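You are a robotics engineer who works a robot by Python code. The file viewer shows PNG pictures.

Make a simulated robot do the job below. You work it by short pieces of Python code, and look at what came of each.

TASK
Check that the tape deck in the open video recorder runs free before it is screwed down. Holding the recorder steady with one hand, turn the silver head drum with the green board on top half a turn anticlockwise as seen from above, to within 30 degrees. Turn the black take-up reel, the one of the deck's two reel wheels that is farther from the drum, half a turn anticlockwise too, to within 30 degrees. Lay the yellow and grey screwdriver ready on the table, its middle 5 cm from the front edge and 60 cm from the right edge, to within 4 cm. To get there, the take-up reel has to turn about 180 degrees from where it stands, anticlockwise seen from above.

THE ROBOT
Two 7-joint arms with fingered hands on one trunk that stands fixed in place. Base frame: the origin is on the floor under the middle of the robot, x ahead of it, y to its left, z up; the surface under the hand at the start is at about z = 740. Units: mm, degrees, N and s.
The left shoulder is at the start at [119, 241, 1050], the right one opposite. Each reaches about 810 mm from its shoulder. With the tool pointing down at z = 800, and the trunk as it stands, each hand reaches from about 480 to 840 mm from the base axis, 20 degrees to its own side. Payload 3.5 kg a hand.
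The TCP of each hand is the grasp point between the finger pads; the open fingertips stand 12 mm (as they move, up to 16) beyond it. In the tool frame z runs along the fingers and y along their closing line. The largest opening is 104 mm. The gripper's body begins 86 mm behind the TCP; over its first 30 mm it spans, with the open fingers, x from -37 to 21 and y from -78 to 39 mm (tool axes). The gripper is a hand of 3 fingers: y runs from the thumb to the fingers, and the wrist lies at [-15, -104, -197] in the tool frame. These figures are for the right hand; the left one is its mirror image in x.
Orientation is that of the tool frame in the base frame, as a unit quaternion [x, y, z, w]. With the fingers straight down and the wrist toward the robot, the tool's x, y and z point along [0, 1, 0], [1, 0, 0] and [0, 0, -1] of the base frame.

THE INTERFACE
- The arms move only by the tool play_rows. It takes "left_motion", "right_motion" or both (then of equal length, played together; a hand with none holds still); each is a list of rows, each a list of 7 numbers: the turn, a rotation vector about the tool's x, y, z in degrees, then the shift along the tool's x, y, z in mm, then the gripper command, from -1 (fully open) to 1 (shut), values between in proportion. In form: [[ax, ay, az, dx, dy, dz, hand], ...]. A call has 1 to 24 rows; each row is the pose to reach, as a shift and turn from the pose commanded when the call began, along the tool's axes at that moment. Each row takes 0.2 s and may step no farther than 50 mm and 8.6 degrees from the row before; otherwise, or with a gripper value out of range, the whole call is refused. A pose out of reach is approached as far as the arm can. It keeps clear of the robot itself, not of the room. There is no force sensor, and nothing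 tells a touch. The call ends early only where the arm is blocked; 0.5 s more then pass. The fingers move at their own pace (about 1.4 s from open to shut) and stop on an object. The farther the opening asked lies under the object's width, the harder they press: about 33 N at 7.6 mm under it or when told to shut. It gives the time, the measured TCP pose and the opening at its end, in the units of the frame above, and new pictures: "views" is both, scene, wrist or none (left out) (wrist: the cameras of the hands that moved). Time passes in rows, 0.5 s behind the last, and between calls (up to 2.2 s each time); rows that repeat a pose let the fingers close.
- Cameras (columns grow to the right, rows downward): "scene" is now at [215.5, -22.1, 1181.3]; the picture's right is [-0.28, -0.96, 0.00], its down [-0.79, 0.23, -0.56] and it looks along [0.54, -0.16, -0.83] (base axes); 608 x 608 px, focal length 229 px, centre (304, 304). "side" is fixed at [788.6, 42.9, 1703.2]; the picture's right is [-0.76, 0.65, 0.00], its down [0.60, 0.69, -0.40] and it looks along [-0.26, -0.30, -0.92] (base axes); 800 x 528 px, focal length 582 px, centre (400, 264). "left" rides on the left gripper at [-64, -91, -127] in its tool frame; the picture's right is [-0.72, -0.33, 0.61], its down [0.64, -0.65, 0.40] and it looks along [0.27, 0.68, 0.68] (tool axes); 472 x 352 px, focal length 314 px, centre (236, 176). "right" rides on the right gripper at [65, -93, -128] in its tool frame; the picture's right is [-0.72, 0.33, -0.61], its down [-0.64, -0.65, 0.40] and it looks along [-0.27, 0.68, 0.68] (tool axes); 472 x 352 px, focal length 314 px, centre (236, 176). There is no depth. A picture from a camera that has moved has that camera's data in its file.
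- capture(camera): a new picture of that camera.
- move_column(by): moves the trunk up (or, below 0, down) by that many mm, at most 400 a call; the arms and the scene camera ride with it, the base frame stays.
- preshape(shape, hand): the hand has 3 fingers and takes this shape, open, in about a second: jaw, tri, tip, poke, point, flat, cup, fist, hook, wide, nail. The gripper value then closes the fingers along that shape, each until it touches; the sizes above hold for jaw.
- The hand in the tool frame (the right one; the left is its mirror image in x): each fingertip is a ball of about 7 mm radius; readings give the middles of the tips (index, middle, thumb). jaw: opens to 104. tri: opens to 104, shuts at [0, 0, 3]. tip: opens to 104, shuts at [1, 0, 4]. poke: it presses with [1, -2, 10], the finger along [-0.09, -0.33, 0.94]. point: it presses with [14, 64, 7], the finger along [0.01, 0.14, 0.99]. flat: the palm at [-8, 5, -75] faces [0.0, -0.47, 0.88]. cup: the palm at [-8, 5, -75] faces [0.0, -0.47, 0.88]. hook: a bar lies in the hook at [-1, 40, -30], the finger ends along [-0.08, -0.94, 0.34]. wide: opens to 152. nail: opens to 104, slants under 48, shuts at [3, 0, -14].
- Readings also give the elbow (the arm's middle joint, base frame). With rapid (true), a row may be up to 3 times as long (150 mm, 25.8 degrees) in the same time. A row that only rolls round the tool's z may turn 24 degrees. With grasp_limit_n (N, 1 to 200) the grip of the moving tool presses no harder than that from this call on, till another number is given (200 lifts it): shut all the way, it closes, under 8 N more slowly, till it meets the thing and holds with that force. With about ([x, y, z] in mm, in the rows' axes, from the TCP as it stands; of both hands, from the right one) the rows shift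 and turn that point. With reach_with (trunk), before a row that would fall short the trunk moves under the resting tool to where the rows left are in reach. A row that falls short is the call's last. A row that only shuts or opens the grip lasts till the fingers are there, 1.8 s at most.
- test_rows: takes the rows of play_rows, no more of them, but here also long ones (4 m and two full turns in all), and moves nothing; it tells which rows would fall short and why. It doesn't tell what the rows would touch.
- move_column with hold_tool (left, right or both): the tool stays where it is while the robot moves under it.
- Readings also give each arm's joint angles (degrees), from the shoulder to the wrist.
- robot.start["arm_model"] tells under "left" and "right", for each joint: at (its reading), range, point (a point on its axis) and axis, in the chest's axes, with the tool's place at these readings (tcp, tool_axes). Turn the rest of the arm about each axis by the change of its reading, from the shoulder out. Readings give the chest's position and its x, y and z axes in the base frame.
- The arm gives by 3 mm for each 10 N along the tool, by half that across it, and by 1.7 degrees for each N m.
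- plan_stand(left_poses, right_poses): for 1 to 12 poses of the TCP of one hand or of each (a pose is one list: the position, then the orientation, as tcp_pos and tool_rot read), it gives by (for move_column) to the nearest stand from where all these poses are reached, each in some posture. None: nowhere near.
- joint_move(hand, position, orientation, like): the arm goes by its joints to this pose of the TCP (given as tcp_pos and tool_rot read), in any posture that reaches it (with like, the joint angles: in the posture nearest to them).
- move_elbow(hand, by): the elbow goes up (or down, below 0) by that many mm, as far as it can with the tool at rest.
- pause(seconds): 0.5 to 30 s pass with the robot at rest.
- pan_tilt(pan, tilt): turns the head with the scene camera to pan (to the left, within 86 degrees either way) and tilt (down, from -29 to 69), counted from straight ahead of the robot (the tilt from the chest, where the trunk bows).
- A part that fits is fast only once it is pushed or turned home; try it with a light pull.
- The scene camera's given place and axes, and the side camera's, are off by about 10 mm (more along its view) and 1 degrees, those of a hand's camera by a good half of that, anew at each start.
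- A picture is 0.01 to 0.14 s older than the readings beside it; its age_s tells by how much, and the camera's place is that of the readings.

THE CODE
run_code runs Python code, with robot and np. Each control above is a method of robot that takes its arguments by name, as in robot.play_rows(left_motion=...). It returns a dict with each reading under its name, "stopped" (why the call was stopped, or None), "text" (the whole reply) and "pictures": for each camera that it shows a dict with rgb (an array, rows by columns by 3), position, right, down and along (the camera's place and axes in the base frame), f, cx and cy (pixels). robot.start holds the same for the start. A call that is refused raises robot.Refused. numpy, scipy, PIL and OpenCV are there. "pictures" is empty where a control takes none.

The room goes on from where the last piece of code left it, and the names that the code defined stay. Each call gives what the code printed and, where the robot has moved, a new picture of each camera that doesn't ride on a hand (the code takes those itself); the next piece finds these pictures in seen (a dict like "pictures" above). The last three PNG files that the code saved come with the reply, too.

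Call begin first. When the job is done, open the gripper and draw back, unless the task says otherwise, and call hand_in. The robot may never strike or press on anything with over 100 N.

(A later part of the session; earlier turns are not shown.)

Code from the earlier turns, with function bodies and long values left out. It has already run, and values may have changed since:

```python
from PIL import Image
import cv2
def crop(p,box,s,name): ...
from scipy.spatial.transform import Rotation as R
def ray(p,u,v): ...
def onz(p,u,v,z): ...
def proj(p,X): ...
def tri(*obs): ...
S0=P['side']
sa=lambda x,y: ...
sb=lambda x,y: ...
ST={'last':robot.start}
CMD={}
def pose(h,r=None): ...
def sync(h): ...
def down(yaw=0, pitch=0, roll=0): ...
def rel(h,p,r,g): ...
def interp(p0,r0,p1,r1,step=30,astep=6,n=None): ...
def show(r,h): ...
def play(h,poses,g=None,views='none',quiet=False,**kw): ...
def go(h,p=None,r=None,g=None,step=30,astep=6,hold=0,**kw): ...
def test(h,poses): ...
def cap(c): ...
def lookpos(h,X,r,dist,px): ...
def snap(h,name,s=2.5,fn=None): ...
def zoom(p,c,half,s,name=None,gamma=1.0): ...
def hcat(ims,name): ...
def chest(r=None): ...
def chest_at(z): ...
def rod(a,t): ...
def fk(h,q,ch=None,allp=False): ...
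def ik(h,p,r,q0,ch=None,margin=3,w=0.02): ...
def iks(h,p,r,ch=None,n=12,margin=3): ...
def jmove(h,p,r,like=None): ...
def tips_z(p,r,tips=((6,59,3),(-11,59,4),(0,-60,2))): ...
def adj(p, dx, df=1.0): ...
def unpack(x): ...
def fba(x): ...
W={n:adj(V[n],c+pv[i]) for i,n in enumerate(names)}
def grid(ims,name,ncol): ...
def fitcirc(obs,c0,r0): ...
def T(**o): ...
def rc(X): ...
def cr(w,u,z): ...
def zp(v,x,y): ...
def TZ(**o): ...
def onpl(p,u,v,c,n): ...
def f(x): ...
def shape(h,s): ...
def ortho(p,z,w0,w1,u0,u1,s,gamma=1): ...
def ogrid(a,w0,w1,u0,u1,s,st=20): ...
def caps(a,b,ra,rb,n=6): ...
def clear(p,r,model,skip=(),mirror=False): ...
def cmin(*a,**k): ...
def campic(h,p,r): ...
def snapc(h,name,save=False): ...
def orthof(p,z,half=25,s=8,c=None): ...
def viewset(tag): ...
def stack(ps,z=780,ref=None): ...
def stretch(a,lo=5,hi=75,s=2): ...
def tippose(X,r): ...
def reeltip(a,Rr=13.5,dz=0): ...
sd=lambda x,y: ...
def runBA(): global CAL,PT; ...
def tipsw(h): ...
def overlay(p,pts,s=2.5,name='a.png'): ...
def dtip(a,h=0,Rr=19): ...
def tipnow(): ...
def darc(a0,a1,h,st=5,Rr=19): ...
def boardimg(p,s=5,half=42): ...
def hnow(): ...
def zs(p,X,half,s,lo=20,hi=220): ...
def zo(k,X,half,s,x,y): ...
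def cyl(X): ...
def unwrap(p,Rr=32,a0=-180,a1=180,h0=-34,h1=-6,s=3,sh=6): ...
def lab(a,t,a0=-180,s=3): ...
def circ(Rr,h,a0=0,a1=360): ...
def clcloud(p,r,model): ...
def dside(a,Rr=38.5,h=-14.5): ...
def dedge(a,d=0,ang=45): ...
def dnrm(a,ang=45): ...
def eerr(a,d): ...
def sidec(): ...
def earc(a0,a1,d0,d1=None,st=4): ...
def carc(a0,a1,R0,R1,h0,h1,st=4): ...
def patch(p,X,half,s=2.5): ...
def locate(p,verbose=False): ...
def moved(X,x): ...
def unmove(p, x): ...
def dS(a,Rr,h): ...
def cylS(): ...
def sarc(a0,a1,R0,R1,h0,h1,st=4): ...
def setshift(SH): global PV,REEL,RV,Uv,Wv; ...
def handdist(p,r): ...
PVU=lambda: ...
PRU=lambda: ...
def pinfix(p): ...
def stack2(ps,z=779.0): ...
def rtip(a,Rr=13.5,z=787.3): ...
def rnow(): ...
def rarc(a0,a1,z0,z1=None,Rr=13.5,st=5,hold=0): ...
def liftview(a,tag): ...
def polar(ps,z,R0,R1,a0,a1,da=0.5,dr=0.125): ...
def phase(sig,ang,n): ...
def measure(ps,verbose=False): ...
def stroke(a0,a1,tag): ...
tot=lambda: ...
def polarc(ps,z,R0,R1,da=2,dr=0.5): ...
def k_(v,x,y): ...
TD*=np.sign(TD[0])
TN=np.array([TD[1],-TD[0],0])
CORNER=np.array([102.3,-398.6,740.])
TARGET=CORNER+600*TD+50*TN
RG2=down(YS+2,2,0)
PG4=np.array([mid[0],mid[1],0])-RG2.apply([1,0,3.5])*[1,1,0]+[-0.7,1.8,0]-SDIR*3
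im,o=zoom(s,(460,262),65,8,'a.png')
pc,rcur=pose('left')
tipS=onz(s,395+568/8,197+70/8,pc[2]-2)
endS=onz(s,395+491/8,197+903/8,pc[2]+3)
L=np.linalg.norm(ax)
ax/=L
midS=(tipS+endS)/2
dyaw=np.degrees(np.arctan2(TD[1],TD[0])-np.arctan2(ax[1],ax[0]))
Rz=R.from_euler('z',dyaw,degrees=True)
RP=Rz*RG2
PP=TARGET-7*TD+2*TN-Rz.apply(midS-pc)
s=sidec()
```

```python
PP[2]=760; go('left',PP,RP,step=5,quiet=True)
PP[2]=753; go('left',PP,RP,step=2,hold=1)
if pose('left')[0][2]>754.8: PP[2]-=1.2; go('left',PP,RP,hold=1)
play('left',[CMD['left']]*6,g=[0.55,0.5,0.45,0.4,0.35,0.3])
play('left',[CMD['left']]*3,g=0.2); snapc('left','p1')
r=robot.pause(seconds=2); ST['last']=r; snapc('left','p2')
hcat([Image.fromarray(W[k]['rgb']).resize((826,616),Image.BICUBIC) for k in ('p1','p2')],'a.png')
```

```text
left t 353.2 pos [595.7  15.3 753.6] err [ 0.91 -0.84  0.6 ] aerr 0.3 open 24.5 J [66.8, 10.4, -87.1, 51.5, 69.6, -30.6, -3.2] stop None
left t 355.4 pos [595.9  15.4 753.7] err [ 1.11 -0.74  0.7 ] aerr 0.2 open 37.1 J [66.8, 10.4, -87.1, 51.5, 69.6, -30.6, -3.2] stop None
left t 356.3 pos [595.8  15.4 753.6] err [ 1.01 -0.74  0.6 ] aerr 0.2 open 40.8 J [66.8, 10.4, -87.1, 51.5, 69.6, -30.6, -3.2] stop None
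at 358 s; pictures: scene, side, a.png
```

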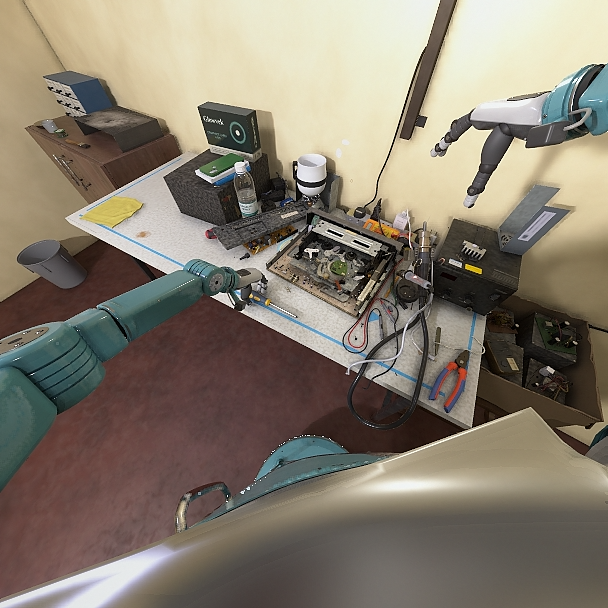

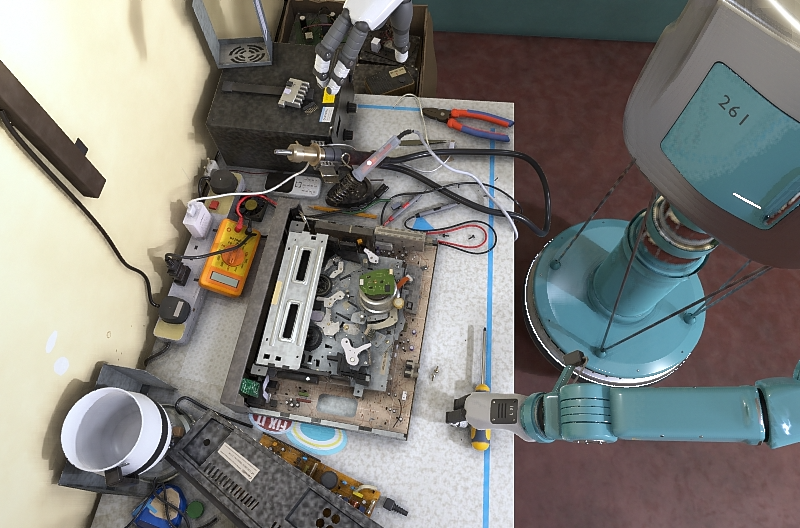

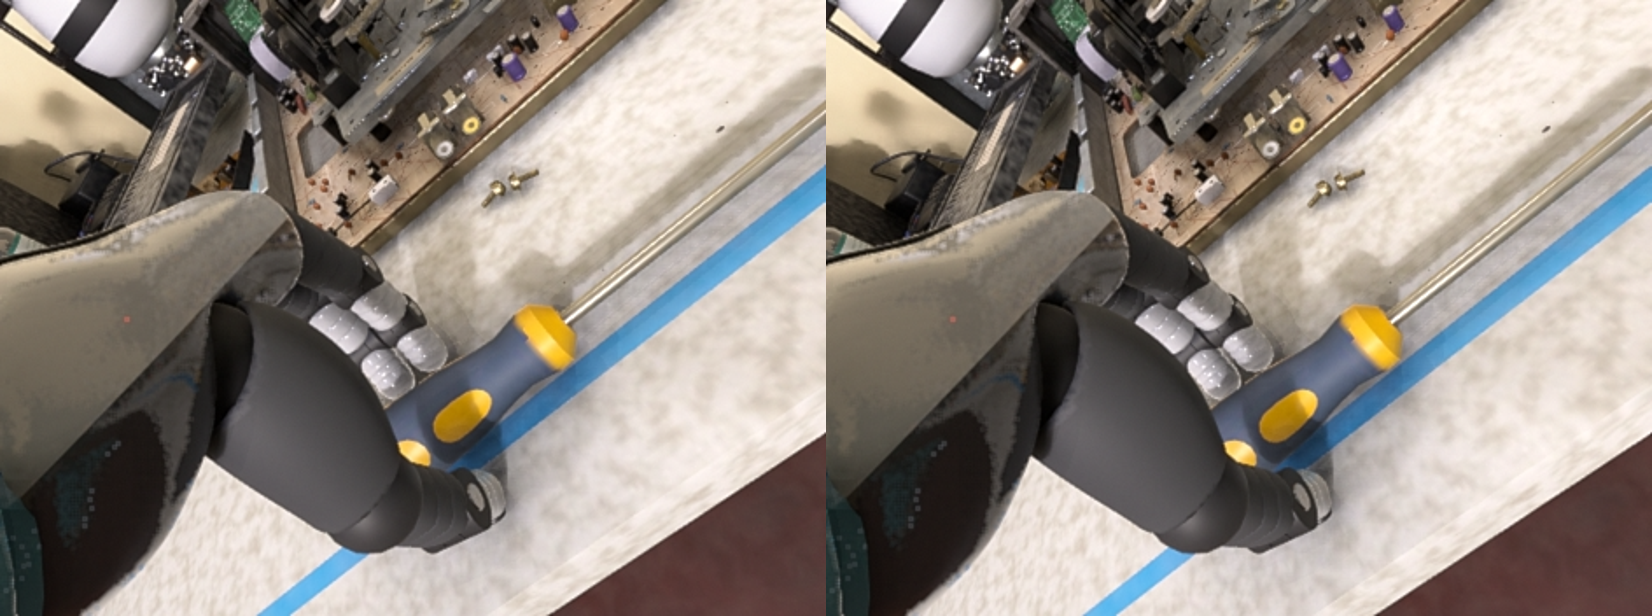

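```python
play('left',[CMD['left']]*3,g=-0.05,quiet=True)
go('left',PP+[0,0,40],RP,step=6,quiet=True)
go('left',PP+[0,0,110],RP,g=-1,step=20,grasp_limit_n=200)
go('left',[650-4,-20,900.],down(-40,5,0),hold=2); p=snapc('left','lfin')
x=locate(p)[0]; print(x)
rows=[lab(unwrap(q,Rr=32,a0=0,a1=180,s=6),k,0,6) for k,q in (('l1 before',W['l1']),('now',unmove(p,x)))]
Image.fromarray(np.vstack(rows)).save('a.png')
go('left',[560,200,1000],down(0,10),hold=1)
r=robot.pause(seconds=3); ST['last']=r
s=sidec(); W['sideF']=s; im,o=zoom(s,(480,390),75,7,'b.png'); print(o)
d=np.abs(cv2.GaussianBlur(s['rgb'].astype(np.float32),(0,0),1)-cv2.GaussianBlur(S0['rgb'].astype(np.float32),(0,0),1)).mean(2)
hcat([Image.fromarray(S0['rgb'][:,:560]),Image.fromarray(s['rgb'][:,:560]),Image.fromarray(np.clip(d[:,:560]*3,0,255).astype(np.uint8)).convert('RGB')],'c.png')
```

```text
left t 362.5 pos [595.4  15.2 864.4] err [ 0.61 -0.94  1.4 ] aerr 0.2 open 97.6 J [76.8, 18.6, -85.2, 71.3, 65.7, -43.4, 10.3] stop None
left t 364.0 pos [646.2 -19.9 900.8] err [0.2 0.1 0.8] aerr 0.3 open 97.6 J [80.3, 8.0, -82.1, 55.8, 65.9, -43.5, 10.9] stop None
[-3.84  0.03  0.6 ]
left t 367.3 pos [ 557.9  199.7 1000.2] err [-2.1 -0.3  0.2] aerr 0.5 open 97.6 J [81.7, 49.8, -76.7, 115.9, 38.6, -75.6, 68.5] stop None
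(405, 315)
at 371 s; pictures: scene, side, a.png, b.png, c.png
```

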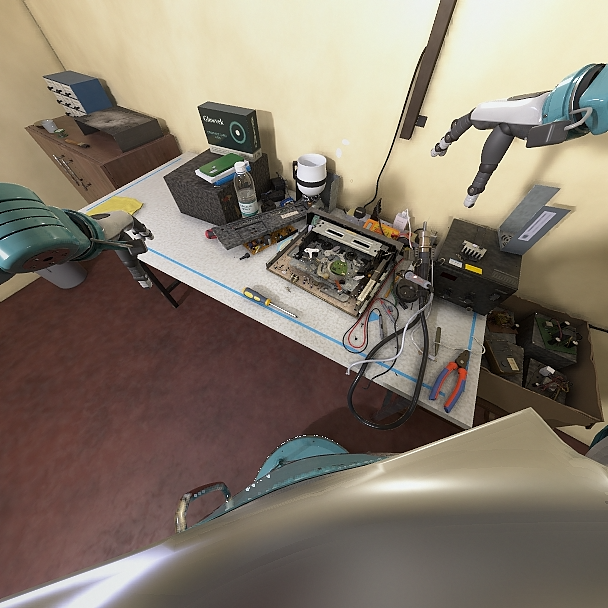

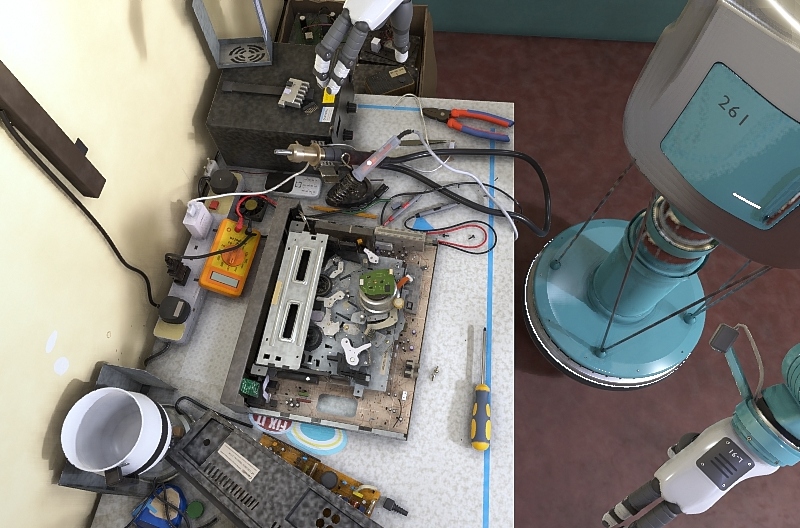

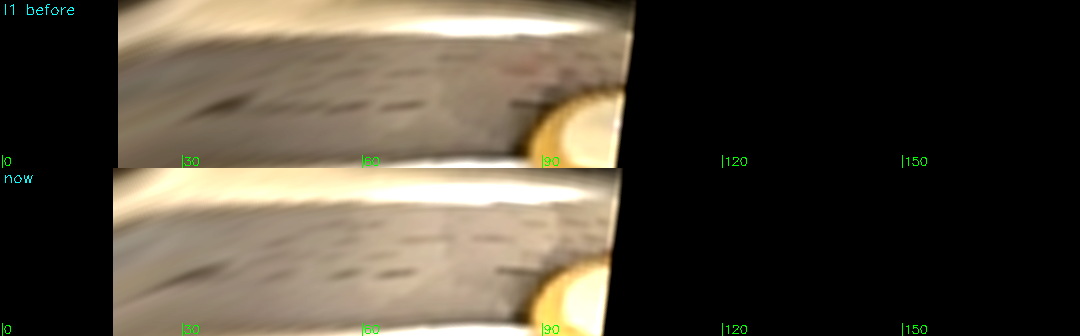

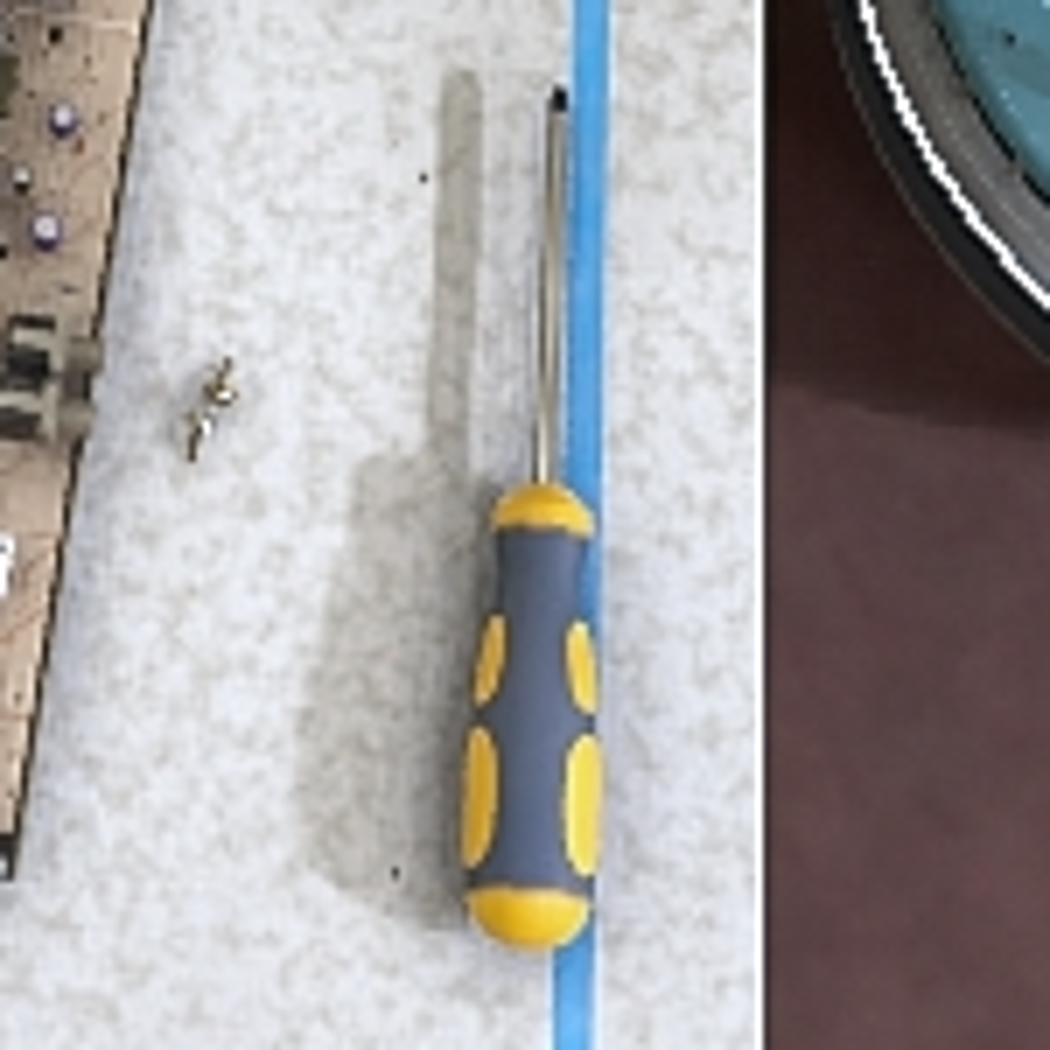

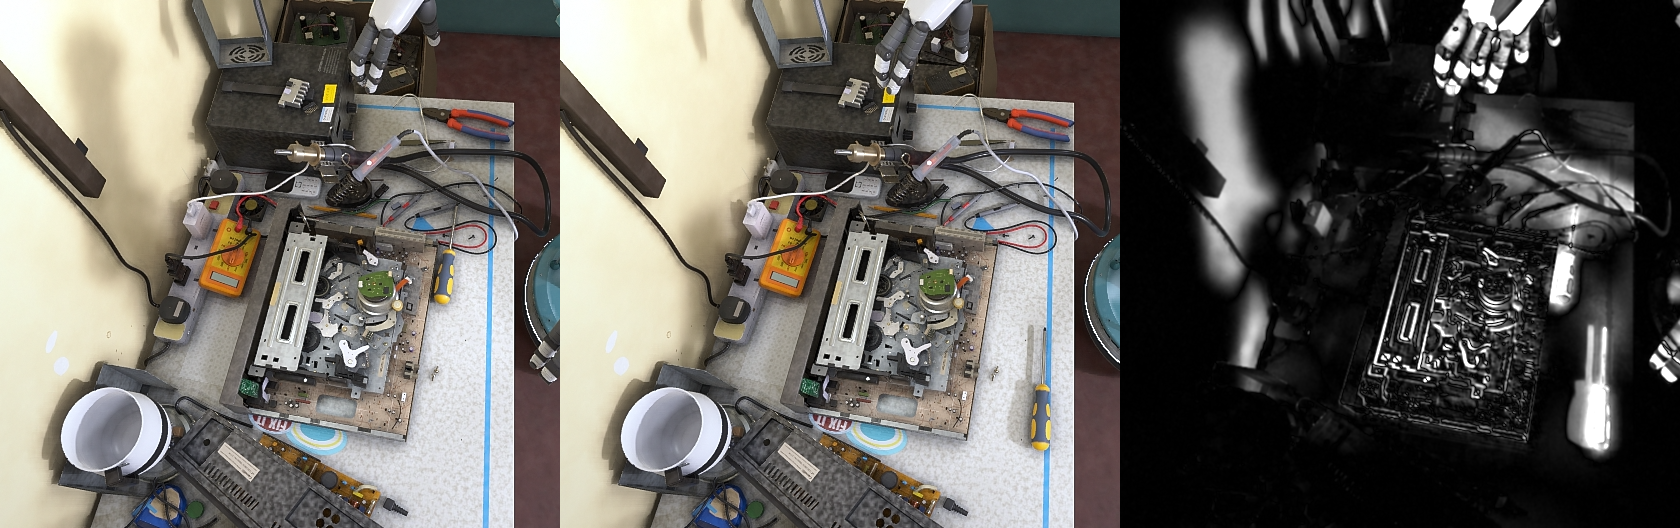

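```python
tipF=onz(s,405+560/7,315+88/7,750); endF=onz(s,405+528/7,315+950/7,755); m=(tipF+endF)/2
print('side: length',np.linalg.norm(tipF-endF),'from right edge',(m-CORNER)@TD,'from front edge',(m-CORNER)@TN)
sc=cap('scene')
c1=onz(sc,472.5,428,740); c2=onz(sc,66,218,740); td=(c2-c1)/np.linalg.norm(c2-c1); tn=np.array([td[1],-td[0],0])
m2=(onz(sc,298,318,750)+onz(sc,243.5,290,755))/2; print('scene: from right',(m2-c1)@td,'from front',(m2-c1)@tn,c1)
print(ST['last']['left_opening'],ST['last']['right_opening'],ST['last']['left_tcp_pos'],ST['last']['right_tcp_pos'])
```

```text
side: length 201.90094743190923 from right edge 591.6506178392975 from front edge 53.02167059720405
scene: from right 597.6244463240206 from front 53.035962928520924 [  95.71 -412.43  740.  ]
97.6 103.8 [557.9, 199.5, 1000.2] [480.0, -377.8, 1123.7]
at 373 s; pictures: none, as the robot has not moved
```

Request:
hand_in()

```text
Handed in.
```

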